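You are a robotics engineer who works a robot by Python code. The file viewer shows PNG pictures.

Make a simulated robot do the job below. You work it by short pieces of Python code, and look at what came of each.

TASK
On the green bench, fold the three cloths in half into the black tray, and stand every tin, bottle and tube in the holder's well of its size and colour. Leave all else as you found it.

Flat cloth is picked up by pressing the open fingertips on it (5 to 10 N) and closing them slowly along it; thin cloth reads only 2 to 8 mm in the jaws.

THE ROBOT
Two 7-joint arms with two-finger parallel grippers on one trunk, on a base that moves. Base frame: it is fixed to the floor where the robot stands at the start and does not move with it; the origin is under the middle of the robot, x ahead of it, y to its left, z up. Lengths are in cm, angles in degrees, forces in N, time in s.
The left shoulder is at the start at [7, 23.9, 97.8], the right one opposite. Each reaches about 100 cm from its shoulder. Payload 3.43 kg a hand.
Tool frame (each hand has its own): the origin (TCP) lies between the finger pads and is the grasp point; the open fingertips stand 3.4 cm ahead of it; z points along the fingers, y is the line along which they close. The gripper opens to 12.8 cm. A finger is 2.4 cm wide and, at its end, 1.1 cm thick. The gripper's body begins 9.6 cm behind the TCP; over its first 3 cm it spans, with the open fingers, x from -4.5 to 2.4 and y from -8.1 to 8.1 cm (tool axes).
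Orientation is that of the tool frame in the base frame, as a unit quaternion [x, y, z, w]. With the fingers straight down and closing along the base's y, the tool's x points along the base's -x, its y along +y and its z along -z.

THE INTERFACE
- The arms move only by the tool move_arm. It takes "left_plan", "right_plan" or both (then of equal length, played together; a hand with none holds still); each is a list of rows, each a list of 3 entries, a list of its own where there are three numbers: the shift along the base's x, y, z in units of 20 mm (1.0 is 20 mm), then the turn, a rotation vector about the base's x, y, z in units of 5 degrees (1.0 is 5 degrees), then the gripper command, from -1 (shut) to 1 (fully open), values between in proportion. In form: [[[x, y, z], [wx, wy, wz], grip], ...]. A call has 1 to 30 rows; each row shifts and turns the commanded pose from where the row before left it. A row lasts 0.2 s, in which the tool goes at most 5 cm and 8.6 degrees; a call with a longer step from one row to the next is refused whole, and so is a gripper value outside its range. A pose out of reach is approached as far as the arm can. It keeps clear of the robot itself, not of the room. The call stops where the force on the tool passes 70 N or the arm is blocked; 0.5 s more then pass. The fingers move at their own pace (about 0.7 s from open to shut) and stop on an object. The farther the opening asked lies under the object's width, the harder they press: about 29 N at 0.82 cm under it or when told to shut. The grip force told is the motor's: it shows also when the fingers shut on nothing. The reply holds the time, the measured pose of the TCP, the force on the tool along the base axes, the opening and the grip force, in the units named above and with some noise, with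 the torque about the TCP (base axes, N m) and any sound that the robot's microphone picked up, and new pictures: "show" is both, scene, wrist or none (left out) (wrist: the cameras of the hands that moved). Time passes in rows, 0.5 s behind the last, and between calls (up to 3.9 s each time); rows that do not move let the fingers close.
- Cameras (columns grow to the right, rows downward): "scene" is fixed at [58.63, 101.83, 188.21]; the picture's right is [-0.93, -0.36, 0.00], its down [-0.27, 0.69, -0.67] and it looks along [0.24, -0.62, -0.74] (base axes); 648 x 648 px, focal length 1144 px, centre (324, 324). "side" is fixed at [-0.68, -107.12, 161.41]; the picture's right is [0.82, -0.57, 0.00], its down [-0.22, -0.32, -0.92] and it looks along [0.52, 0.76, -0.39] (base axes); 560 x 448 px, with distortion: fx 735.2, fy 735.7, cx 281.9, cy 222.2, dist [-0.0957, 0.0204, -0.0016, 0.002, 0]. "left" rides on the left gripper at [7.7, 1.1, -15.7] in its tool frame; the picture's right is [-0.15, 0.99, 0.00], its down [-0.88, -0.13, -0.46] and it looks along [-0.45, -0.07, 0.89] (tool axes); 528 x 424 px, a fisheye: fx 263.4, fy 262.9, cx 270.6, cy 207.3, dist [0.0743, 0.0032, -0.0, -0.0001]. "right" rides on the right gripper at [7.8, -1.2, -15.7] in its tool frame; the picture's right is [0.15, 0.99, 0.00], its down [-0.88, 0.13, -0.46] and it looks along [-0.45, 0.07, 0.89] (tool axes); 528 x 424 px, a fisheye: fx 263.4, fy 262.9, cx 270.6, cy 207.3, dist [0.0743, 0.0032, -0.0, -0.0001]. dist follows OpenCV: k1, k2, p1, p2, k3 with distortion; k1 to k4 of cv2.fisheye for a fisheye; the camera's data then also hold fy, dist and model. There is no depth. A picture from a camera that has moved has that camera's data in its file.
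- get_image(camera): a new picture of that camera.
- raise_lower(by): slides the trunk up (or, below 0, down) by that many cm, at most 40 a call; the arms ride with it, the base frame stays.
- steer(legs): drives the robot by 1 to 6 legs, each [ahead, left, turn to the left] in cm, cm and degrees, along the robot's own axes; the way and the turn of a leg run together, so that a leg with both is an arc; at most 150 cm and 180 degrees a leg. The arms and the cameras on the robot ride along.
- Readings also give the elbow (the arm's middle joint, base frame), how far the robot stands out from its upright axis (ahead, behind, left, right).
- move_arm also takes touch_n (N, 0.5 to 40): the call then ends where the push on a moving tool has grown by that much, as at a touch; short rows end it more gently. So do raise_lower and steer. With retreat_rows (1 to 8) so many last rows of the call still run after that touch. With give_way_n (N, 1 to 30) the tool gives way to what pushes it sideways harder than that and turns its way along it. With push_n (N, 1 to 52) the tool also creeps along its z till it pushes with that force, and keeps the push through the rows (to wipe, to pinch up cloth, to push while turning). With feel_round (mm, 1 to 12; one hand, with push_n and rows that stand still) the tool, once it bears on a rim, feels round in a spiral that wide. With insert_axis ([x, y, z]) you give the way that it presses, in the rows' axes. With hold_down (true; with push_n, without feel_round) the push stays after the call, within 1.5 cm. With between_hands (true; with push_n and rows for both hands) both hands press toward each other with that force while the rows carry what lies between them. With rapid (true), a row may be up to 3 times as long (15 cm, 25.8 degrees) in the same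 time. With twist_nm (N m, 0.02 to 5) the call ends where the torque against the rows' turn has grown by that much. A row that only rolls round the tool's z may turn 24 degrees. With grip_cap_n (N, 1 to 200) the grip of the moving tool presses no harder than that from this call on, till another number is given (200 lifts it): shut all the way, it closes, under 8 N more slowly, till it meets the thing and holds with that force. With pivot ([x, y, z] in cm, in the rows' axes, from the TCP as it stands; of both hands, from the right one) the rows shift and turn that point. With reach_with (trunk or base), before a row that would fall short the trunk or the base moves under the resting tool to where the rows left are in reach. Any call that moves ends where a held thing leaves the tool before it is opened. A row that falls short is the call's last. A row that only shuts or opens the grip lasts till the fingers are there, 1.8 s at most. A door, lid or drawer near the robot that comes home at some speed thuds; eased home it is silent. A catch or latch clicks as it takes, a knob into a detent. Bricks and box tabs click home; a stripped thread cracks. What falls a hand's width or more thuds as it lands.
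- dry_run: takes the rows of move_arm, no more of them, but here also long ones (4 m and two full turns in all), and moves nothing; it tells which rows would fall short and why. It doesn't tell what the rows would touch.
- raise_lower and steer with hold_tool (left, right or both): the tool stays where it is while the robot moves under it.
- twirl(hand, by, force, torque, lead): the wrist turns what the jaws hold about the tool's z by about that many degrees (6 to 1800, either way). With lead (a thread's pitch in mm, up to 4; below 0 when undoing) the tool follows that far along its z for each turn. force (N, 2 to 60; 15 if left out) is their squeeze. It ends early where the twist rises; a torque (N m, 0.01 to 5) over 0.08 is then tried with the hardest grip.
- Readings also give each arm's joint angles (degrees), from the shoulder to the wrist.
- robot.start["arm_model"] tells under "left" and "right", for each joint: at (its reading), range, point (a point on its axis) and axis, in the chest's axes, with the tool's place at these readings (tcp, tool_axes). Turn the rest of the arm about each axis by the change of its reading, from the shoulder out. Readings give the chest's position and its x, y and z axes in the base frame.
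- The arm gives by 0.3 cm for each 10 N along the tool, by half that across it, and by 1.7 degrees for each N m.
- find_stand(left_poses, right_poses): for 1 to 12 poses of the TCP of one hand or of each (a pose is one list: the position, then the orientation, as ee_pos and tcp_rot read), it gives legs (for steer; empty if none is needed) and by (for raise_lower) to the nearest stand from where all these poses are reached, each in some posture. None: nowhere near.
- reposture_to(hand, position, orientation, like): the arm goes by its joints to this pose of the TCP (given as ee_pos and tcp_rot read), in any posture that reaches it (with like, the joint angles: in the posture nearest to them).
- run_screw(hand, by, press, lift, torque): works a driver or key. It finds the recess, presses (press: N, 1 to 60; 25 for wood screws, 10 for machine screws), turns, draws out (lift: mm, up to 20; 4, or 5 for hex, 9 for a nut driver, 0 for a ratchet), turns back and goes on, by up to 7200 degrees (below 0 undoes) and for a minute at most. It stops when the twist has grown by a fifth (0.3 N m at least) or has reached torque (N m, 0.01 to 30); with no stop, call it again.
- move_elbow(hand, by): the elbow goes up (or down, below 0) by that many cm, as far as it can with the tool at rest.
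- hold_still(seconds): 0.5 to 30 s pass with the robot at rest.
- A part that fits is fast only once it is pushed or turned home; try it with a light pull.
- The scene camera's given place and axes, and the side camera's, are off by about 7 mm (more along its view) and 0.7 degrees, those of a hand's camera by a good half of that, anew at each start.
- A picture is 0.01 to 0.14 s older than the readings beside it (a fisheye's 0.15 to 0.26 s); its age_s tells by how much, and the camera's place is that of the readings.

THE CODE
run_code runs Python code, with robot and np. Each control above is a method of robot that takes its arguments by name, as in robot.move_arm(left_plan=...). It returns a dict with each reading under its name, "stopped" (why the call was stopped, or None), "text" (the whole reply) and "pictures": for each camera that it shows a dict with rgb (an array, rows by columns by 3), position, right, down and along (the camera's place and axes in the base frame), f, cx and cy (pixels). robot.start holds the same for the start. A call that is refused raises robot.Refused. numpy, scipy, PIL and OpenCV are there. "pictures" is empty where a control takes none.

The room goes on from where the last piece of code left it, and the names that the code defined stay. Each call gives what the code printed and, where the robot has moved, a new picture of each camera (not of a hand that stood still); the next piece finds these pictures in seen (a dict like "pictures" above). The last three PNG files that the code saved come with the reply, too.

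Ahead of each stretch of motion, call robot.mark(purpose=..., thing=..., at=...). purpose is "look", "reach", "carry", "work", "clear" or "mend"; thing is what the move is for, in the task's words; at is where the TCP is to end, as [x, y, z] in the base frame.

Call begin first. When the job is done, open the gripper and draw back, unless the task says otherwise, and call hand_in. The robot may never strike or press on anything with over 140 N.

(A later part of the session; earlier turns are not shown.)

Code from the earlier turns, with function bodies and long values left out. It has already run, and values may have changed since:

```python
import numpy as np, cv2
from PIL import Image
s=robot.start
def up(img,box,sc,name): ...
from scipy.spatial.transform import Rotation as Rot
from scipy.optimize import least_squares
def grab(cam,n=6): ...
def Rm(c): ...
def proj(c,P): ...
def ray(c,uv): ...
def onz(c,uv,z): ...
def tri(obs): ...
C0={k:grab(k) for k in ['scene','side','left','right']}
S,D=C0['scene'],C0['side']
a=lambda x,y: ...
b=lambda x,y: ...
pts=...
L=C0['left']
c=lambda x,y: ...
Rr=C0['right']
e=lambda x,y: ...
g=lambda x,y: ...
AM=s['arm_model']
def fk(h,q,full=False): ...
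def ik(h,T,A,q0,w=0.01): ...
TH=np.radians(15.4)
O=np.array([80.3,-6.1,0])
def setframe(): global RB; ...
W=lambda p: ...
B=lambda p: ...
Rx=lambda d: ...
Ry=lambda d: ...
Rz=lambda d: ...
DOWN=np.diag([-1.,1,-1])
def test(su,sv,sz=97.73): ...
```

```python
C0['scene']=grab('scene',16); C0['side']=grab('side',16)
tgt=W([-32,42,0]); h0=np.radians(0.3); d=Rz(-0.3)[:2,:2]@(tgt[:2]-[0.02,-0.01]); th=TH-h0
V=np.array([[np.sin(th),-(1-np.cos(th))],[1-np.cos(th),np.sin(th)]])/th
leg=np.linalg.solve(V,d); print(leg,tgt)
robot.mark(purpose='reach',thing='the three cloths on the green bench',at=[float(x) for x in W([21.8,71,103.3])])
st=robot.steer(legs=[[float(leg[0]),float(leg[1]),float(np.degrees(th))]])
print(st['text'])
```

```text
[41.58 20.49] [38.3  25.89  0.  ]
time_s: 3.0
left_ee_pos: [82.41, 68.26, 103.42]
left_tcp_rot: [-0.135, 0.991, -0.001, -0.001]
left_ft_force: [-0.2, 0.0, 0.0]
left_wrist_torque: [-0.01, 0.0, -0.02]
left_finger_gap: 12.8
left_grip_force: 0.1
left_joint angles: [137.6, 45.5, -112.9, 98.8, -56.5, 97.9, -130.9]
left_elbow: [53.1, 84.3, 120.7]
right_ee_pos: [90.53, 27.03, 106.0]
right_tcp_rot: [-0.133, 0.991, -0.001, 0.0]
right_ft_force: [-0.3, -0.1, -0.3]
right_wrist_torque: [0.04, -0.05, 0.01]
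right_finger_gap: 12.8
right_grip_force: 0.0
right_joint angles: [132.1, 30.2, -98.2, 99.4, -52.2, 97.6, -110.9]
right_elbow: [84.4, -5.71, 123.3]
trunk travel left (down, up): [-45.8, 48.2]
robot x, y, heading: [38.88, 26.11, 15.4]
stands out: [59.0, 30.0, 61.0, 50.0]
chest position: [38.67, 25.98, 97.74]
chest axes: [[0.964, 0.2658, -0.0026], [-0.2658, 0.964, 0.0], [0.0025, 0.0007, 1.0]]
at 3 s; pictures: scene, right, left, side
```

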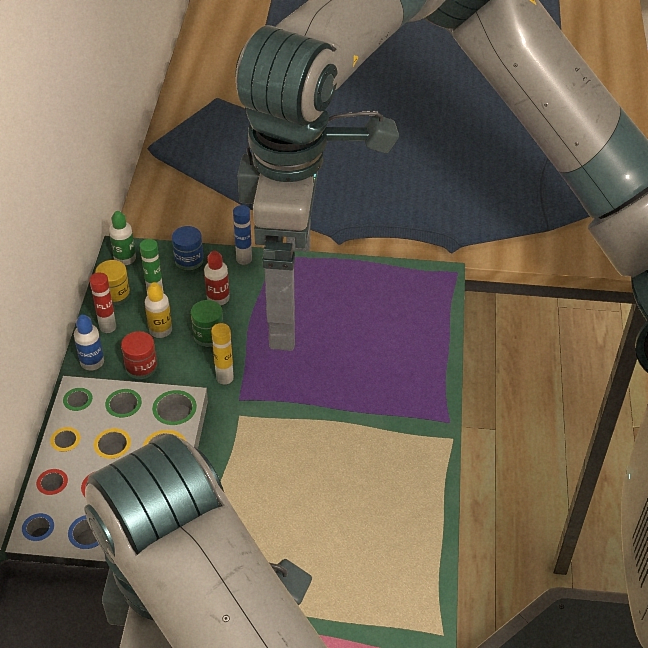

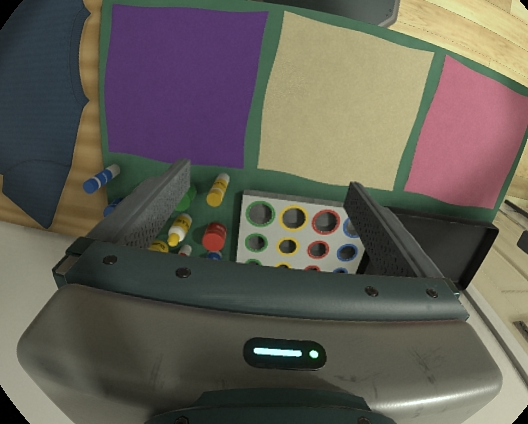

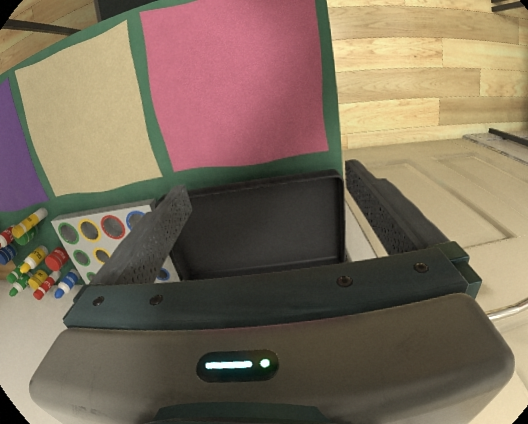

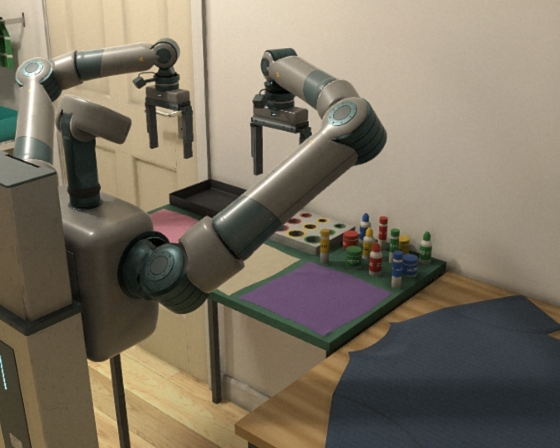

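```python
C1={k:grab(k,8) for k in ['scene','side','left','right']}
ST1=st
up(C1['right']['rgb'],(80,0,528,300),3,'a.png')
up(C1['left']['rgb'],(0,0,400,310),3.4,'b.png')
up(C1['side']['rgb'],(130,80,340,320),5,'c.png')
for k in ['left','right']: print({a_:b_ for a_,b_ in C1[k].items() if a_!='rgb'})
```

```text
{'position': array([ 74.63,  67.35, 119.05]), 'right': array([-0.12,  0.99, -0.  ]), 'down': array([0.88, 0.11, 0.46]), 'along': array([ 0.45,  0.05, -0.89]), 'f': 263.4, 'cx': 270.6, 'cy': 207.3, 'fy': 262.9, 'dist': array([ 0.07,  0.  , -0.  , -0.  ]), 'model': 'fisheye', 'age_s': 0.203}
{'position': array([ 83.34,  23.95, 121.78]), 'right': array([-0.4 ,  0.92, -0.  ]), 'down': array([0.81, 0.36, 0.46]), 'along': array([ 0.42,  0.18, -0.89]), 'f': 263.4, 'cx': 270.6, 'cy': 207.3, 'fy': 262.9, 'dist': array([ 0.07,  0.  , -0.  , -0.  ]), 'model': 'fisheye', 'age_s': 0.166}
at 3 s; pictures: a.png, b.png, c.png
```

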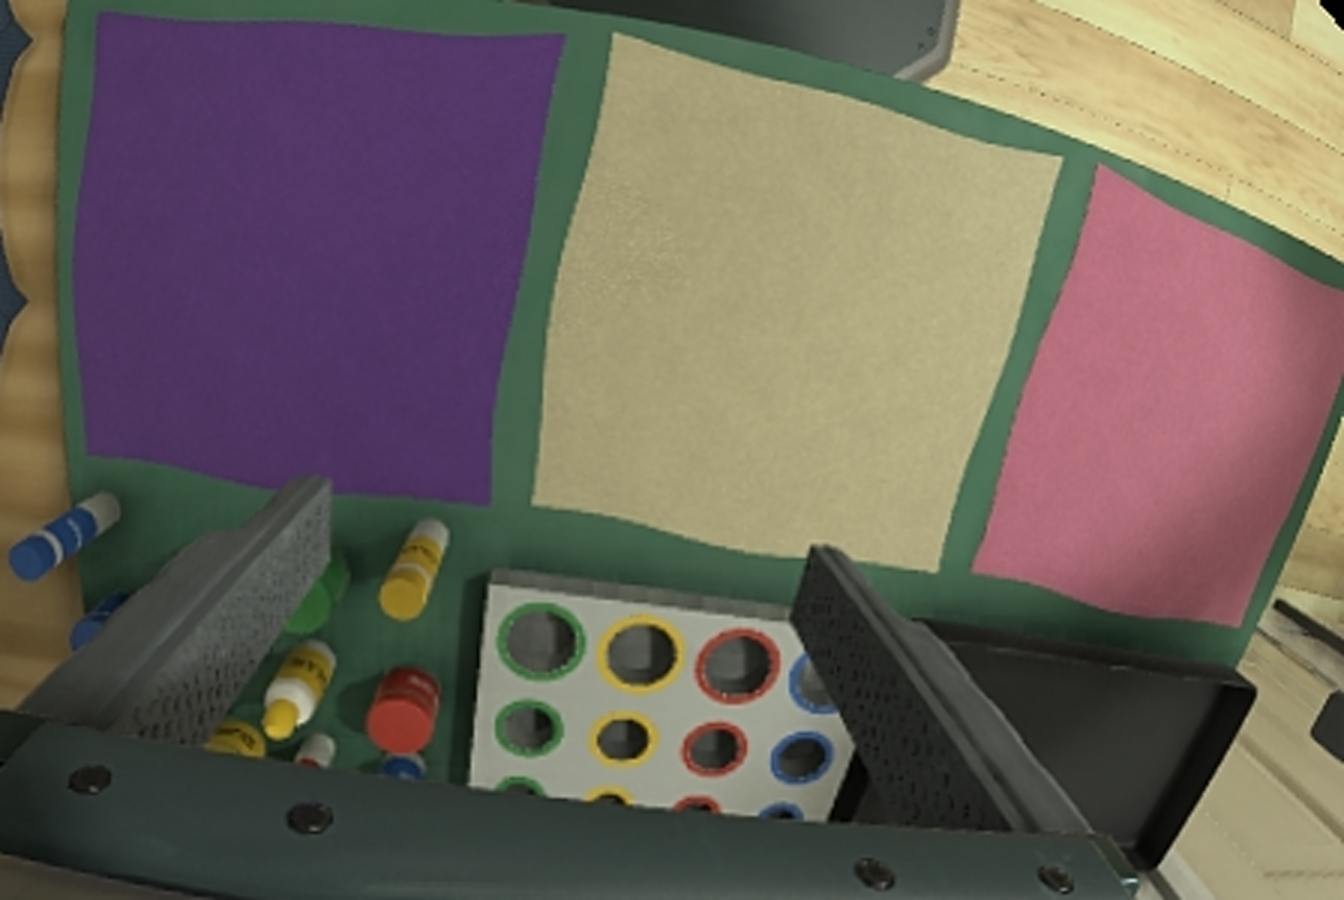

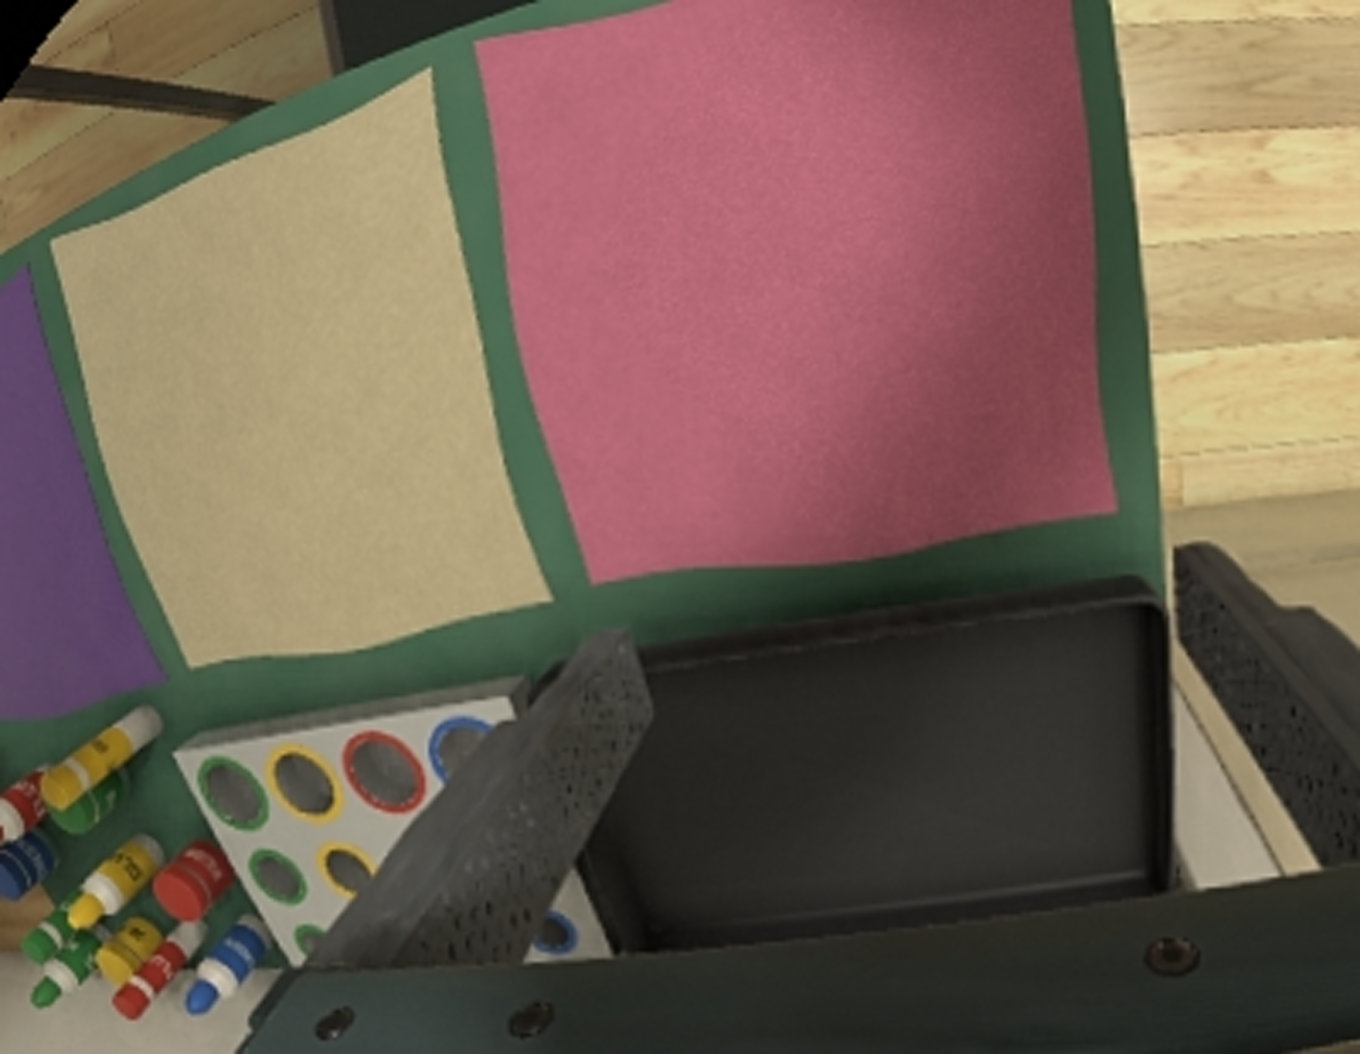

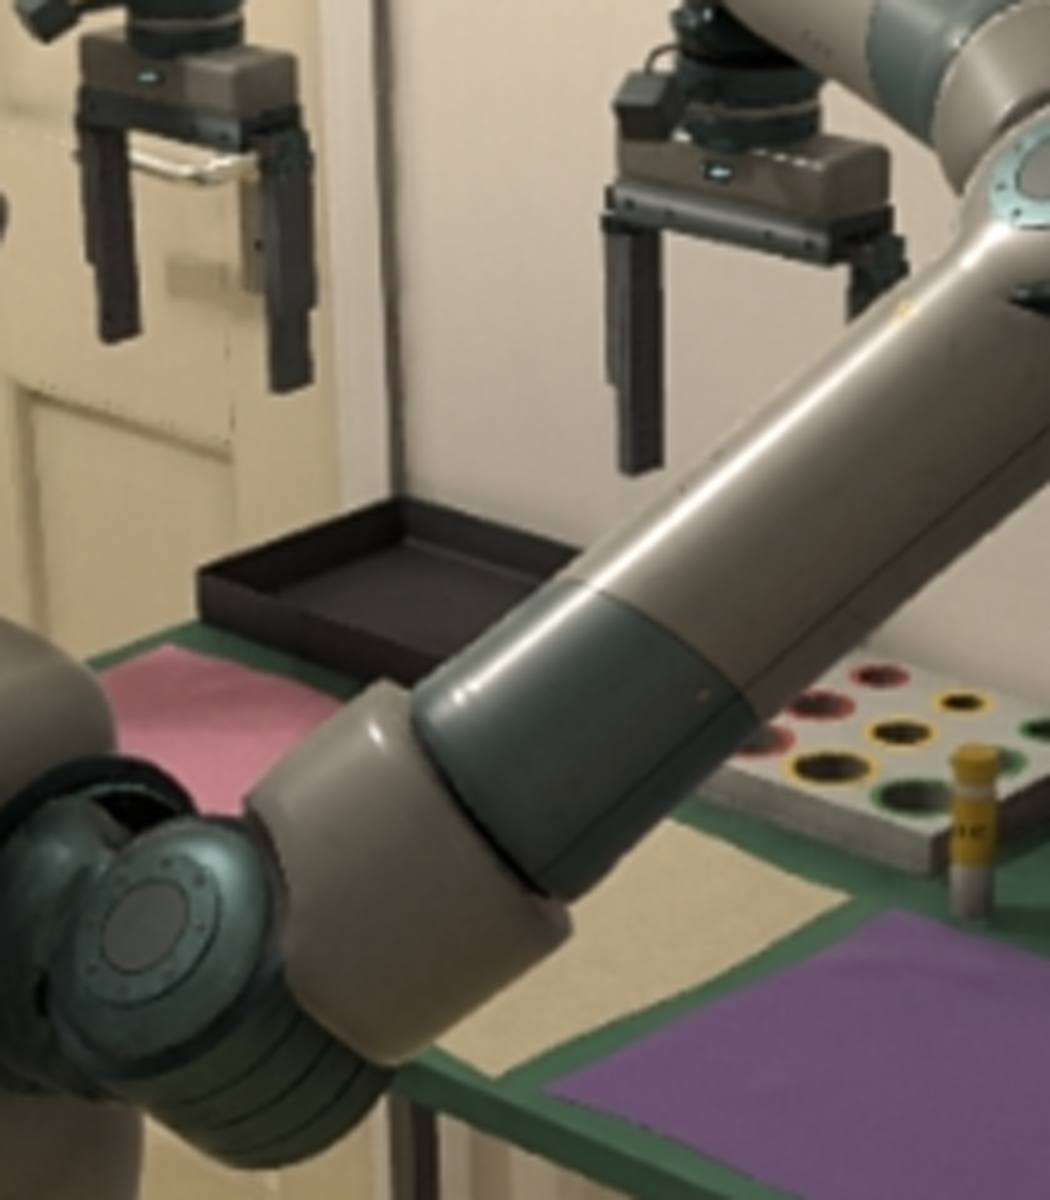

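```python
r1=lambda x,y:np.array([80+x/3,y/3]); l1=lambda x,y:np.array([x/3.4,y/3.4]); d1=lambda x,y:np.array([130+x/5,80+y/5]); s2=lambda x,y:np.array([x/3.5,370+y/3.5])
for Cs in (C0,C1):
    for k in Cs: Cs[k]['name']=k
S,D,L0,R0,L1,R1=C0['scene'],C0['side'],C0['left'],C0['right'],C1['left'],C1['right']
OBS={}
def add(k,c_,uv,sig=0.5): OBS.setdefault(k,[]).append((c_,np.array(uv,float),sig))
ren={'pur1':'c_pur_fr','pur2':'c_pur_fl','pur3':'c_pur_nr','tan1':'c_tan_fr','hold1':'h_nr','hold2':'h_fr'}
for k,(u,v) in pts.items():
    if k in('benchfar','benchnear','pur3'): continue
    add(ren.get(k,k),S,u); add(ren.get(k,k),D,v)
add('c_pur_nr',S,[457,272],1); add('c_pur_nr',D,[240+418/5,180+778/5]); add('c_pur_nr',R1,r1(99,12))
add('c_pur_nl',S,[449.5,422],1); add('c_pur_nl',L0,c(280,392)); add('c_pur_nl',R1,r1(566,35)); add('c_pur_nl',L1,l1(28,262)); add('c_pur_nl',D,d1(545,1089))
add('c_pur_fr',R1,r1(86,456)); add('c_pur_fl',R1,r1(491,505)); add('c_pur_fl',L1,l1(168,682))
add('c_tan_nr',S,[453.5,439],1); add('c_tan_nr',L0,c(308,374)); add('c_tan_nr',R1,r1(612,32)); add('c_tan_nr',L1,l1(50,240)); add('c_tan_nr',D,d1(495,1078))
add('c_tan_fr',R1,r1(531,505)); add('c_tan_fr',L1,l1(190,668))
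add('c_tan_nl',R0,g(1025,501)); add('c_tan_nl',D,e(440,417)); add('c_tan_nl',S,[443.5,635],1); add('c_tan_nl',R1,r1(1063,156)); add('c_tan_nl',L1,l1(431,66))
add('c_tan_fl',S,s2(699,826)); add('c_tan_fl',R1,r1(939,573)); add('c_tan_fl',L1,l1(553,600))
add('c_pnk_nr',R0,g(1054,488)); add('c_pnk_nr',D,e(403,407)); add('c_pnk_nr',R1,r1(1098,163)); add('c_pnk_nr',L1,l1(474,42))
add('c_pnk_fr',R0,g(935,766)); add('c_pnk_fr',S,s2(699,897)); add('c_pnk_fr',R1,r1(972,571)); add('c_pnk_fr',L1,l1(591,584))
add('c_pnk_fl',L0,c(1072,378)); add('c_pnk_fl',D,e(468,143)); add('c_pnk_fl',R1,r1(1242,627)); add('c_pnk_fl',L1,l1(1117,511))
add('c_pnk_nl',L0,c(1085,71)); add('c_pnk_nl',D,e(115,273))
add('h_nr',R1,r1(489,584)); add('h_nr',L1,l1(174,753)); add('h_nl',S,s2(588,690)); add('h_nl',L1,l1(508,697))
for k,p in {'wg1':(432,116),'wg2':(610,131),'wb1':(308,566),'wb2':(503,584)}.items(): add(k,S,s2(*p))
for k,p in {'wg2':(541,640),'wy2':(641,653),'wr2':(737,666),'wg1':(529,727),'wy1':(624,738),'wr1':(714,749),'wb1':(801,757)}.items(): add(k,R1,r1(*p))
for k,p in {'wg2':(233,793),'wy2':(303,783),'wr2':(384,771),'wg1':(278,876)}.items(): add(k,L1,l1(*p))
add('yT',R1,r1(401,600),1); add('bT',R1,r1(28,562),1); add('rN',R1,r1(400,724),1); add('yB',R1,r1(277,728),1)
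def tip(st_,h,x,y): return np.array(st_[h+'_ee_pos'])+Rot.from_quat(st_[h+'_tcp_rot']).as_matrix()@np.array([x,y,3.4])
FIX=[(D,tip(ST1,'left',0,6.9),d1(121,339),1.),(D,tip(ST1,'left',0,-6.9),d1(291,389),1.),(D,tip(ST1,'right',0,6.9),d1(642,471),1.),
     (D,tip(s,'left',0,6.9),e(246,163),1.),(D,tip(s,'left',0,-6.9),e(380,271),1.)]
CAL={k:np.zeros(6) for k in ['scene','side','left','right']}
def cal(c_,x=None):
    x=CAL[c_['name']] if x is None else x
    R=Rm(c_); U,_,Vt=np.linalg.svd(R); R=U@Vt
    o=dict(c_); o['position']=c_['position']+x[:3]@R
    R2=Rot.from_rotvec(np.radians(x[3:])).as_matrix()@R
    o['right'],o['down'],o['along']=R2; return o
def grp(k):
    if k.startswith('c_'): return 'cloth'
    if k[0] in 'wh': return 'holder'
    if len(k)==2 and k[1] in 'TBN': return k[1]
def BA(verbose=True,extra=None):
    global PT,ZG
    keys=[k for k in OBS if len(OBS[k])>1]; cams=list(CAL); G=sorted({grp(k) for k in keys}-{None})
    P0=np.array([tri([(cal(c_),uv) for c_,uv,_ in OBS[k]])[0] for k in keys])
    x0=np.r_[np.concatenate([CAL[k] for k in cams]),[np.mean([P0[i,2] for i,k in enumerate(keys) if grp(k)==g_]) for g_ in G],P0.ravel()]
    byc={}
    for i,k in enumerate(keys):
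        for c_,uv,sg in OBS[k]: byc.setdefault(id(c_),[c_,[],[],[]]); t_=byc[id(c_)]; t_[1].append(i); t_[2].append(uv); t_[3].append(sg)
    def f(x):
        cx={k:x[6*i:6*i+6] for i,k in enumerate(cams)}; z=x[24:24+len(G)]; P=x[24+len(G):].reshape(-1,3); r=[]
        for c_,I,U,Sg in byc.values(): r.append(((proj(cal(c_,cx[c_['name']]),P[I])-np.array(U))/np.array(Sg)[:,None]).ravel())
        for c_,Q,uv,sg in FIX: r.append((proj(cal(c_,cx[c_['name']]),Q)[0]-uv)/sg)
        for k in cams: r.append(cx[k]/(np.array([.5,.5,.9,.5,.5,.5])*(1 if k in('scene','side') else .55)))
        r.append([(P[i,2]-z[G.index(grp(k))])/(0.02 if grp(k)=='holder' else 0.06) for i,k in enumerate(keys) if grp(k)])
        if extra: r.append(extra(dict(zip(G,z)),dict(zip(keys,P))))
        return np.concatenate(r)
    r=least_squares(f,x0,loss='soft_l1',f_scale=1.5); x=r.x
    for i,k in enumerate(cams): CAL[k]=x[6*i:6*i+6]
    ZG=dict(zip(G,x[24:24+len(G)])); PT=dict(zip(keys,x[24+len(G):].reshape(-1,3)))
    cov=np.linalg.inv(r.jac.T@r.jac); sd=np.sqrt(np.diag(cov))
    print('rms',np.sqrt(np.mean(r.fun**2))); 
    for i,k in enumerate(cams): print(k,CAL[k],sd[6*i:6*i+6])
    print({k:round(v,2) for k,v in ZG.items()},sd[24:24+len(G)])
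    if verbose:
        for i,k in enumerate(keys): print(k,B(PT[k]),sd[24+len(G)+3*i:][:3],[c_['name'][0:2]+str(np.round(proj(cal(c_),PT[k])[0]-uv,1)) for c_,uv,_ in OBS[k]])
        print([np.round(proj(cal(c_),Q)[0]-uv,1) for c_,Q,uv,sg in FIX])
BA()
```

```text
rms 0.4573025093837362
scene [ 0.25  0.17  1.32 -0.22 -0.37  0.14] [0.37 0.35 0.26 0.15 0.17 0.12]
side [-0.1   0.11  0.2   0.36  0.15  0.05] [0.33 0.31 0.44 0.1  0.11 0.11]
left [ 0.27  0.11 -0.36 -0.11 -0.   -0.38] [0.19 0.15 0.17 0.16 0.1  0.09]
right [ 0.08  0.05 -0.48 -0.08  0.1  -0.24] [0.17 0.17 0.2  0.16 0.12 0.09]
{'B': np.float64(88.28), 'N': np.float64(84.55), 'T': np.float64(88.79), 'cloth': np.float64(80.13), 'holder': np.float64(82.68)} [0.17 0.18 0.17 0.15 0.16]
gB [43.89  3.31 88.28] [0.23 0.26 0.18] ['sc[0. 0.]', 'si[ 0. -0.]']
rB [30.38  9.27 88.28] [0.2  0.24 0.18] ['sc[0. 0.]', 'si[ 0.  -0.1]']
yB [36.77 15.45 88.29] [0.2  0.24 0.18] ['sc[0.1 0.3]', 'si[ 0.1 -0.1]', 'ri[-1.2  1. ]']
bB [44.06 21.53 88.28] [0.2  0.24 0.18] ['sc[0.1 0.1]', 'si[ 0.3 -0.3]']
gT [38.68  9.35 88.78] [0.21 0.25 0.17] ['sc[-0.1 -0.2]', 'si[-0.3  0.1]']
rT [43.41 15.71 88.8 ] [0.21 0.25 0.18] ['sc[-0. -0.]', 'si[-0.   0.2]']
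yT [27.52 22.32 88.8 ] [0.18 0.22 0.17] ['sc[-0.1  0.1]', 'si[0. 0.]', 'ri[-0.2 -0.6]']
bT [28.17  1.91 88.78] [0.21 0.25 0.17] ['sc[-0.1 -0.1]', 'si[-0.2  0. ]', 'ri[-0.4 -0.1]']
gN [30.62 15.74 84.57] [0.2  0.24 0.18] ['sc[0.  0.1]', 'si[0.1 0.1]']
rN [37.87 21.76 84.55] [0.2  0.23 0.18] ['sc[0.  0.1]', 'si[-0. -0.]', 'ri[-0.5  0.2]']
yN [43.82 10.02 84.54] [0.22 0.26 0.18] ['sc[-0.1 -0.2]', 'si[-0.4  0.2]']
bN [35.4   2.86 84.55] [0.22 0.26 0.18] ['sc[-0.1 -0.3]', 'si[-0.5  0.3]']
c_pur_fr [24.98  0.76 80.12] [0.22 0.26 0.16] ['sc[ 0.1 -0. ]', 'si[ 0.9 -0.6]', 'ri[ 0.4 -0.3]']
c_pur_fl [25.37 25.6  80.13] [0.18 0.22 0.16] ['sc[-0.1 -0. ]', 'si[ 0.  -0.3]', 'ri[-0.1  0.2]', 'le[ 0.  -0.7]']
c_tan_fr [25.02 27.87 80.13] [0.18 0.22 0.16] ['sc[ 0.1 -0.1]', 'si[ 0.2 -0. ]', 'ri[ 0.2 -0.1]', 'le[0.1 0.1]']
h_nr [29.   26.15 82.68] [0.18 0.22 0.16] ['sc[-0.4 -0.2]', 'si[-0.1  0.2]', 'ri[ 0.2 -0.1]', 'le[-0.3 -0.3]']
h_fr [46.14 26.13 82.67] [0.21 0.24 0.16] ['sc[ 0.1 -0. ]', 'si[ 0.  -0.3]']
wg0 [43.58 29.38 82.68] [0.2  0.24 0.16] ['sc[-0. -0.]', 'si[-0.   0.1]']
wy0 [43.59 35.18 82.68] [0.19 0.23 0.16] ['sc[0.  0.1]', 'si[0.1 0.1]']
wy1 [38.17 35.2  82.68] [0.18 0.22 0.16] ['sc[0.1 0.3]', 'si[0.1 0. ]', 'ri[-0.3  0.1]']
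wy2 [32.17 35.19 82.68] [0.17 0.22 0.16] ['sc[ 0.3 -0.1]', 'si[ 0. -0.]', 'ri[-0.   0.3]', 'le[0.3 0. ]']
wr0 [43.59 40.94 82.68] [0.18 0.23 0.16] ['sc[0.  0.1]', 'si[0.1 0.1]']
wr1 [38.21 40.96 82.68] [0.17 0.22 0.16] ['sc[-0.  0.]', 'si[0.1 0. ]', 'ri[ 0.  -0.1]']
wr2 [32.21 40.95 82.67] [0.17 0.21 0.16] ['sc[ 0.2 -0.1]', 'si[-0.3  0.1]', 'ri[0.  0.1]', 'le[0.  0.5]']
wb0 [43.58 46.77 82.68] [0.18 0.23 0.16] ['sc[-0. -0.]', 'si[-0.1  0.2]']
c_pur_nr [-0.07  1.55 80.18] [0.2  0.24 0.16] ['sc[0.4 1.1]', 'si[0.2 0.4]', 'ri[0.  0.1]']
c_pur_nl [ 0.36 26.34 80.11] [0.17 0.2  0.16] ['sc[-0.2  0.6]', 'le[-0.3  0.2]', 'ri[-0. -0.]', 'le[-0.3  0.4]', 'si[-1.3 -0.1]']
c_tan_nr [-0.15 28.59 80.09] [0.17 0.2  0.16] ['sc[-0.4 -0.6]', 'le[-0.1  0.2]', 'ri[ 0.4 -0.1]', 'le[-0.2 -0.1]', 'si[ 0.  -0.1]']
c_tan_nl [ 0.25 53.44 80.11] [0.15 0.19 0.16] ['ri[ 0.5 -0.4]', 'si[0.3 0.1]', 'sc[ 0.1 -0.1]', 'ri[0.3 0.1]', 'le[-0.3  0.2]']
c_tan_fl [25.39 52.81 80.17] [0.15 0.21 0.16] ['sc[-0.2  0.1]', 'ri[-0.4 -0.3]', 'le[ 0.2 -0.2]']
c_pnk_nr [-0.14 55.69 80.11] [0.15 0.19 0.16] ['ri[0.2 0.2]', 'si[ 0.6 -0. ]', 'ri[ 0.2 -0.3]', 'le[ 0.1 -0. ]']
c_pnk_fr [24.97 55.05 80.17] [0.15 0.2  0.16] ['ri[-0.2 -0.1]', 'sc[0.1 0. ]', 'ri[-0.4  0.1]', 'le[ 0.4 -0.1]']
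c_pnk_fl [25.34 79.9  80.15] [0.14 0.21 0.16] ['le[0.  0.1]', 'si[ 0.1 -0. ]', 'ri[-0.7 -0.2]', 'le[ 0.3 -0.1]']
c_pnk_nl [ 0.28 80.57 80.13] [0.16 0.26 0.16] ['le[-0.1  0.2]', 'si[-0.3 -0.1]']
h_nl [29.   50.07 82.68] [0.16 0.21 0.16] ['sc[-0.2 -0.1]', 'le[ 0.  -0.4]']
wg1 [38.18 29.41 82.68] [0.18 0.23 0.16] ['sc[ 0.1 -0. ]', 'ri[-0.   0.1]', 'le[ 0. -0.]']
wg2 [32.19 29.41 82.68] [0.18 0.22 0.16] ['sc[ 0.3 -0. ]', 'ri[0.  0.5]', 'le[0.1 0. ]']
wb1 [38.18 46.76 82.68] [0.17 0.22 0.16] ['sc[-0.  -0.1]', 'ri[0.1 0. ]']
[array([-0.2,  0.1]), array([-0.3, -0.2]), array([-0.2, -0.1]), array([0. , 0.2]), array([-0.3, -0.4])]
at 3 s; pictures: none, as the robot has not moved
```

```python
def ortho(c_,z,box,sc,grid=0,interp=cv2.INTER_CUBIC):
    # picture: up = +u (to wall), left = +v
    u0,u1,v0,v1=box; H=int((u1-u0)*sc); Wd=int((v1-v0)*sc)
    uu,vv=np.meshgrid(u1-(np.arange(H)+.5)/sc,v1-(np.arange(Wd)+.5)/sc,indexing='ij')
    px=proj(cal(c_),W(np.stack([uu.ravel(),vv.ravel(),np.full(uu.size,z)],1)))-0.5
    im=cv2.remap(c_['rgb'],px[:,0].reshape(H,Wd).astype(np.float32),px[:,1].reshape(H,Wd).astype(np.float32),interp)
    if grid:
        ov=im.copy()
        for u in np.arange(np.ceil(u0/grid)*grid,u1,grid):
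            y=int((u1-u)*sc); cv2.line(ov,(0,y),(Wd,y),(0,255,255),1); cv2.putText(im,f'{u:g}',(2,y-2),0,.45,(255,255,0),1); cv2.putText(ov,f'{u:g}',(2,y-2),0,.45,(255,255,0),1)
        for v in np.arange(np.ceil(v0/grid)*grid,v1,grid):
            x=int((v1-v)*sc); cv2.line(ov,(x,0),(x,H),(0,255,255),1); cv2.putText(im,f'{v:g}',(x+2,12),0,.45,(255,255,0),1); cv2.putText(ov,f'{v:g}',(x+2,12),0,.45,(255,255,0),1)
        im=cv2.addWeighted(im,.7,ov,.3,0)
    return im
def gam(im,g_=0.6): return (255*(im/255.)**g_).astype(np.uint8)
def save(im,n): Image.fromarray(im).save(n)
D1=C1['side']
T=lambda *o:(lambda r:(B(r[0]),r[1]))(tri([(cal(c_),np.array(uv,float)) for c_,uv in o]))
print('tray nl top',T((L1,l1(1160,600)),(D1,d1(198,571)),(R1,r1(1253,686))))
print('tray fl top',T((L0,c(1086,560)),(D1,d1(402,497)),(R1,r1(1158,865))))
print('tray fl floor',T((L1,l1(1143,872)),(D1,d1(405,541))))
print('handle',T((D,[291/2,221/2]),(L1,[492,318])))
save(ortho(R1,80.1,(-3,52,-5,85),14,5),'a.png')
save(gam(ortho(L1,83.5,(20,52,45,85),25,5)),'b.png')
up(gam(L1['rgb']),(330,100,528,400),4,'c.png')
```

```text
tray nl top (array([28.68, 80.82, 83.29]), [array([-0.6,  0.1]), array([-0.1,  0.5]), array([0.6, 0.7])])
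tray fl top (array([45.8 , 81.3 , 83.45]), [array([-0.9, -0.4]), array([-1. , -0.5]), array([-0.6,  0.7])])
tray fl floor (array([45.39, 80.2 , 80.79]), [array([ 0.2, -0.6]), array([ 0.3, -0.2])])
handle (array([ 27.7 ,  85.92, 109.52]), [array([ 4.2, -4.5]), array([  2.4, -26. ])])
at 3 s; pictures: a.png, b.png, c.png
```

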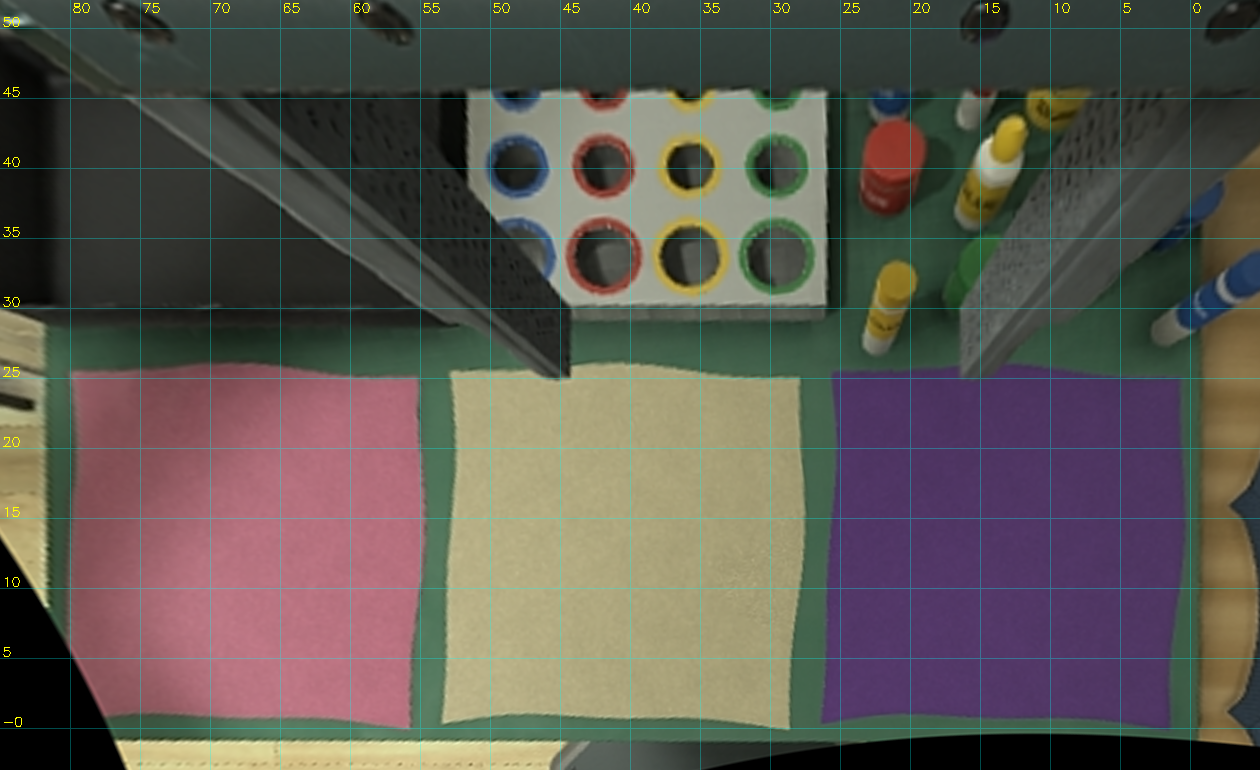

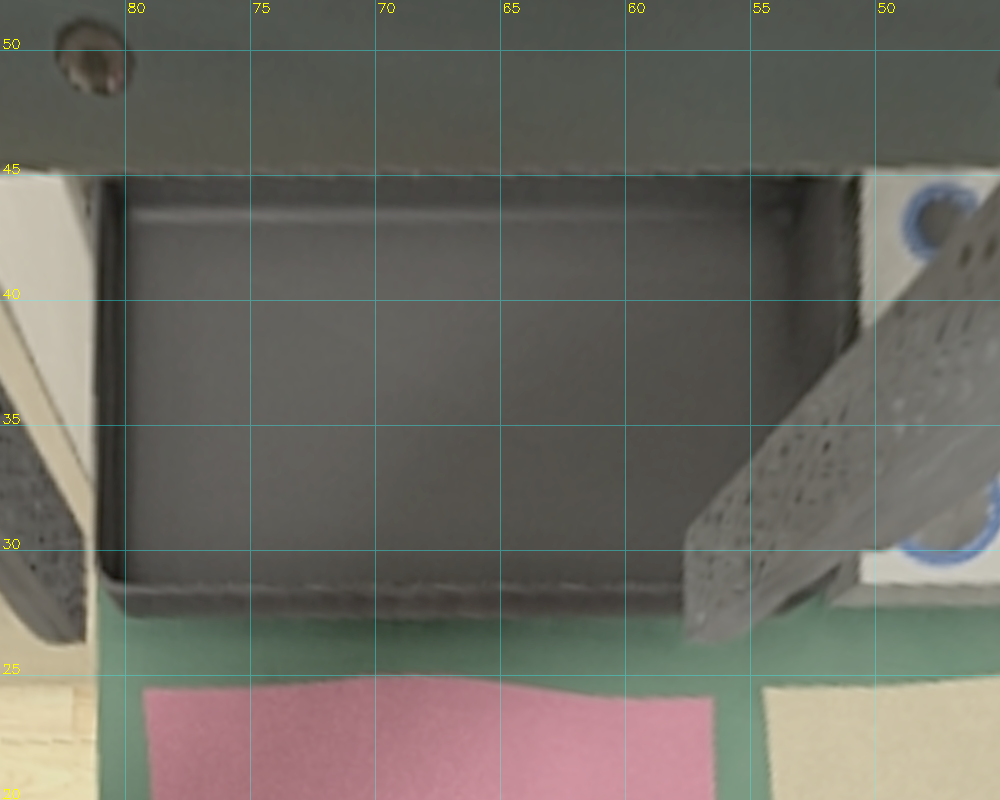

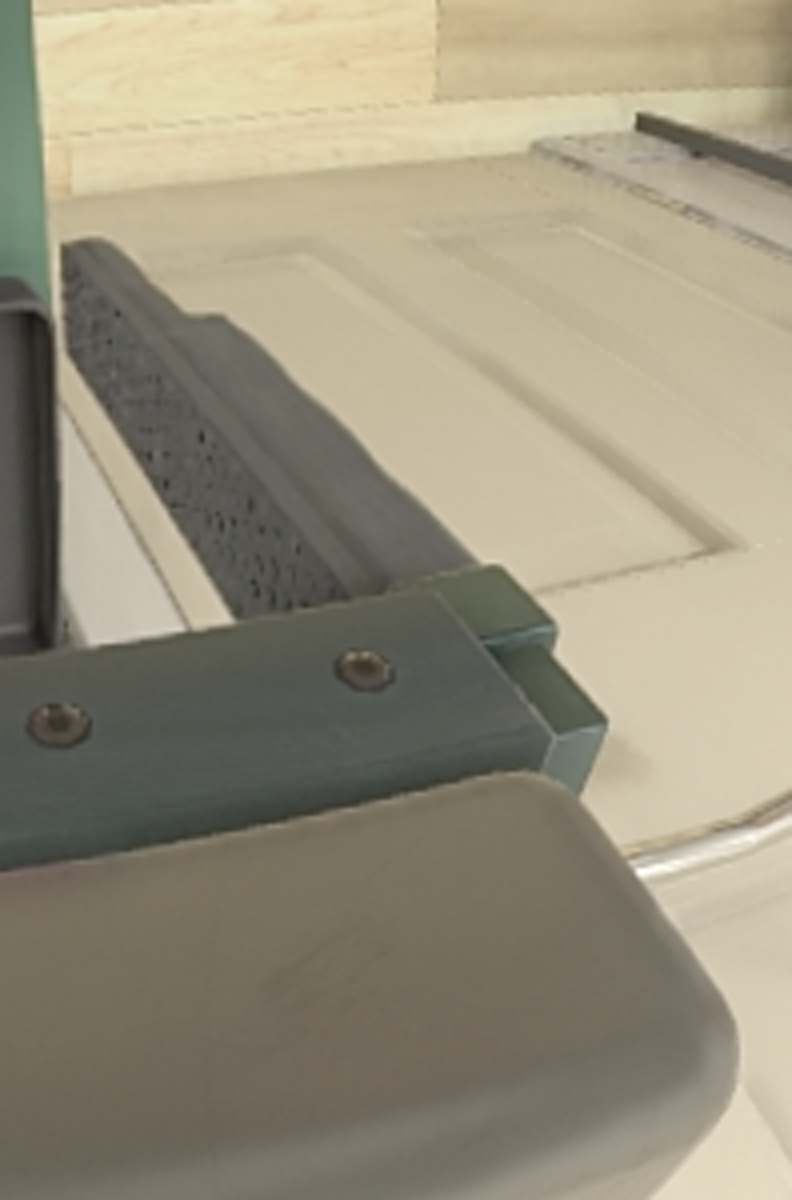

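```python
from scipy.spatial.transform import Slerp
def onu(c_,uv,u):
    c2=cal(c_); d=ray(c2,uv)[0]@RB; p=B(c2['position']); return p+d*(u-p[0])/d[0]
print('handle base',onu(D,[182,105],49.5),'frame edge',onu(D,[208,150],49.5))
sc_=cal(C1['scene']); 
print('cam outer',onu(C1['scene'],[398,135],8),onu(C1['scene'],[398,135],9), B(ST1['right_ee_pos']))
dd=ray(sc_,[398,135])[0]@RB; p=B(sc_['position']); print(p+dd*(27.8-p[1])/dd[1])
ST=ST1
def pose(h,st_=None):
    st_=st_ or ST
    return B(st_[h+'_ee_pos']), RB.T@Rot.from_quat(st_[h+'_tcp_rot']).as_matrix()
gp=lambda w:float(np.clip(w/6.4-1,-1,1))
def rows_from(P,Rs,G):
    rows=[]
    for i in range(1,len(P)):
        d=RB@(P[i]-P[i-1])/2; w=RB@np.degrees(Rot.from_matrix(Rs[i]@Rs[i-1].T).as_rotvec())/5
        rows.append([[float(x) for x in d],[float(x) for x in w],gp(G[i])])
    return rows
def ease(n,a0=.25,a1=.25):
    t=(np.arange(2000)+.5)/2000
    v=np.ones_like(t)
    if a0>0: v=np.minimum(v,0.15+0.85*np.sin(np.minimum(t/a0,1)*np.pi/2))
    if a1>0: v=np.minimum(v,0.1+0.9*np.sin(np.minimum((1-t)/a1,1)*np.pi/2))
    s_=np.r_[0,np.cumsum(v)]; s_/=s_[-1]
    return np.interp(np.linspace(0,1,n+1),np.linspace(0,1,2001),s_)
def curve(wp,rad=3.):
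    # polyline with rounded corners; returns dense points and waypoint parameter
    wp=[np.array(p,float) for p in wp]; P=[wp[0]];K=[0.]
    rad=np.broadcast_to(rad,(max(len(wp)-2,1),))
    for i in range(1,len(wp)-1):
        a_,b_,c_=wp[i-1],wp[i],wp[i+1]; la=np.linalg.norm(b_-a_); lc=np.linalg.norm(c_-b_)
        fa=min(rad[i-1]/la,.5 if i>1 else .9); fc=min(rad[i-1]/lc,.5 if i<len(wp)-2 else .9)
        p0=b_+(a_-b_)*fa; p2=b_+(c_-b_)*fc
        for t in np.linspace(0,1,15):
            P.append((1-t)**2*p0+2*t*(1-t)*b_+t*t*p2); K.append((1-t)**2*(i-fa)+2*t*(1-t)*i+t*t*(i+fc))
    P.append(wp[-1]);K.append(len(wp)-1.)
    return np.array(P),np.array(K)
def path(wp,Rs,G,n,rad=3.,a0=.25,a1=.25,rw=0.0):
    P,K=curve(wp,rad); sl=Slerp(np.arange(len(Rs)),Rot.from_matrix(np.array(Rs)))
    RR=sl(np.clip(K,0,len(Rs)-1)); da=np.degrees((RR[1:]*RR[:-1].inv()).magnitude())
    Ls=np.r_[0,np.cumsum(np.hypot(np.linalg.norm(np.diff(P,axis=0),axis=1),rw*da)+1e-9)]
    q=ease(n,a0,a1)*Ls[-1]
    Pp=np.stack([np.interp(q,Ls,P[:,j]) for j in range(3)],1); k=np.clip(np.interp(q,Ls,K),0,len(Rs)-1)
    return Pp,sl(k).as_matrix(),np.interp(k,np.arange(len(G)),G)
def mx(rows): return round(max(np.linalg.norm(r[0]) for r in rows)*2,2),round(max(np.linalg.norm(r[1]) for r in rows)*5,2)
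def cloth_R(h,lean=0,tilt=0):
    return Ry(-tilt)@(Rx(-lean)@Rz(90)@DOWN if h=='left' else Rx(lean)@Rz(-90)@DOWN)
print(cloth_R('left',5),cloth_R('right',5))
for lean,half in [(0,10.7),(0,9),(4,10.5),(8,10.3)]:
    pl={}
    for h,sg in(('left',1),('right',-1)):
        p0,R0_=pose(h); R_=cloth_R(h,lean); tp=np.array([12.9,67.6+sg*half,81.5])-R_[:,2]*3.4
        pl[h+'_plan']=rows_from(*path([p0,tp],[R0_,R_],[12.8,5],16))
    r=robot.dry_run(**pl); print(lean,half,r['text'])
```

```text
handle base [ 49.5   96.42 103.89] frame edge [49.5  85.28 91.17]
cam outer [  8.    77.34 162.12] [ 9.   -1.75 99.7 ] [ 18.66  29.22 106.  ]
[  8.63  27.8  123.02]
[[-0.   -1.    0.  ]
 [-1.    0.   -0.09]
 [ 0.09 -0.   -1.  ]] [[-0.    1.    0.  ]
 [ 1.    0.    0.09]
 [ 0.09  0.   -1.  ]]
0 10.7 every row is in reach
0 9 every row is in reach
4 10.5 every row is in reach
8 10.3 every row is in reach
at 3 s; pictures: scene, side
```

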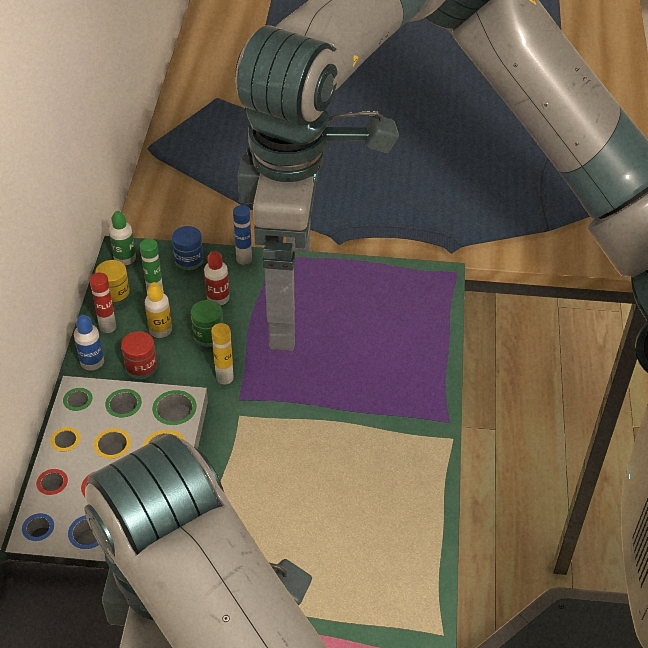

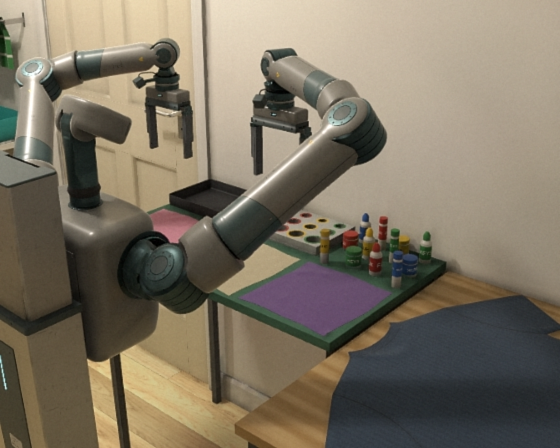

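```python
LOG=[]
def rep(r):
    global ST
    ST=r; LOG.append(r)
    print('t',r['time_s'],'stopped',r['stopped'])
    for h in('left','right'):
        p,R_=pose(h); print(h,'tcp',p,'tip',p+R_[:,2]*3.4,'z',R_[:,2],'F',np.array(r[h+'_ft_force'])@RB,'gap',r[h+'_finger_gap'],'gf',r[h+'_grip_force'],'q',r[h+'_joint angles'])
    known=('time_s','left_','right_','trunk','robot x','stands','chest')
    for ln in r['text'].split('\n'):
        if not ln.startswith(known): print('  >',ln)
def go(dry=True,**kw):
    pl={k:v for k,v in kw.items() if k.endswith('_plan')}
    if dry:
        t_=robot.dry_run(**pl)['text']
        if 'every row is in reach' not in t_: raise RuntimeError(t_)
    r=robot.move_arm(**kw); rep(r); return r
def mark(purpose,thing,p): robot.mark(purpose=purpose,thing=thing,at=[round(float(x),1) for x in W(p)])
LEAN=3
tips={'left':np.array([12.95,78.1,81.0]),'right':np.array([12.55,56.7,81.0])}
pl={}
for h in tips:
    p0,R0_=pose(h); R_=cloth_R(h,LEAN); tp=tips[h]-R_[:,2]*3.4
    Rv=Slerp([0,1],Rot.from_matrix([R0_,R_]))(.9).as_matrix()
    pl[h+'_plan']=rows_from(*path([p0,tp+[0,0,5],tp],[R0_,Rv,R_],[12.8,5,5],16,rad=6,rw=.4)); print(mx(pl[h+'_plan']))
mark('reach','pink cloth',tp)
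r=go(**pl)
```

```text
(np.float64(2.39), np.float64(7.68))
(np.float64(2.91), np.float64(7.99))
t 7.3 stopped None
left tcp [13.02 78.33 84.38] tip [13.   78.15 80.98] z [-0.   -0.05 -1.  ] F [-0.1   0.03  0.3 ] gap 4.98 gf 0.1 q [131.7, 67.8, -122.1, 126.2, -72.3, 85.1, -36.5]
right tcp [12.66 56.46 84.39] tip [12.67 56.63 80.99] z [ 0.    0.05 -1.  ] F [-0.2  -0.36  0.  ] gap 5.02 gf 0.0 q [133.9, -7.8, -119.6, 102.6, -45.2, 51.7, -6.8]
  > left joints allow a turn about the tool's z of: [130.0, -210.0]
  > right joints allow a turn about the tool's z of: [60.0, -180.0]
at 7 s; pictures: scene, right, left, side
```

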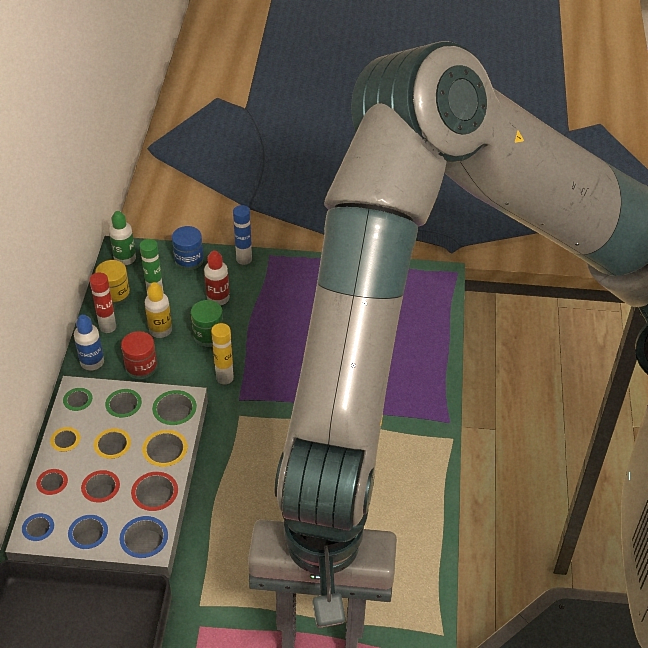

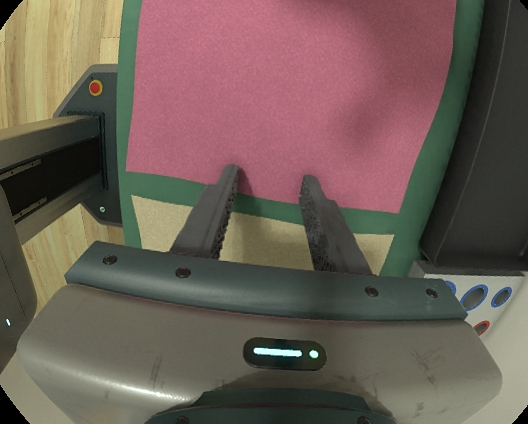

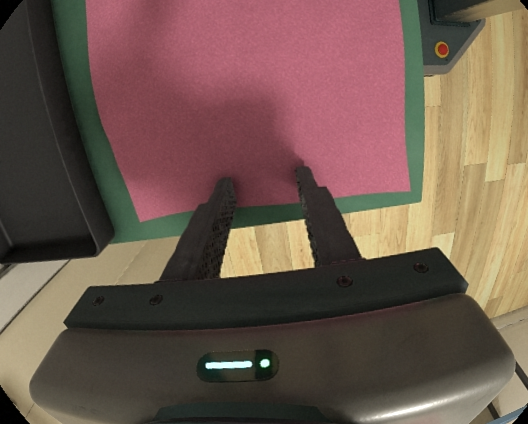

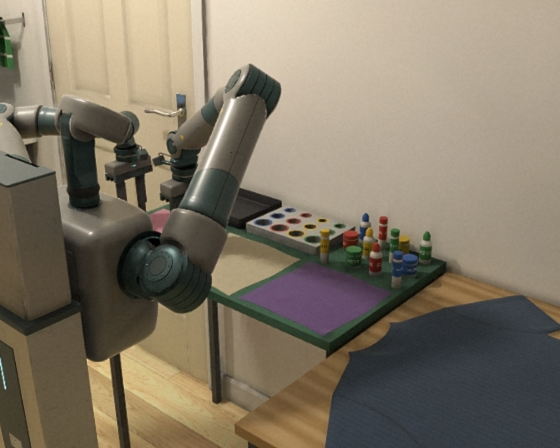

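```python
def grabs(cams=('scene','side','left','right'),n=5):
    o={}
    for k in cams: o[k]=grab(k,n); o[k]['name']=k
    return o
C2=grabs()
up(C2['right']['rgb'],(100,130,528,350),3,'a.png'); up(C2['left']['rgb'],(100,130,450,280),3.6,'b.png')
for h in ('left','right'):
    for k in ['c_pnk_nr','c_pnk_fr','c_tan_nl','c_tan_fl'] if h=='right' else ['c_pnk_nl','c_pnk_fl']:
        p=proj(cal(C2[h]),PT[k])[0]; print(h,k,(p-[100,130])*(3 if h=='right' else 3.6))
```

```text
left c_pnk_nl [1123.45  211.62]
left c_pnk_fl [146.16 324.84]
right c_pnk_nr [ 76.76 133.84]
right c_pnk_fr [888.91 259.1 ]
right c_tan_nl [ 92.74 204.99]
right c_tan_fl [877.45 321.27]
at 7 s; pictures: a.png, b.png
```

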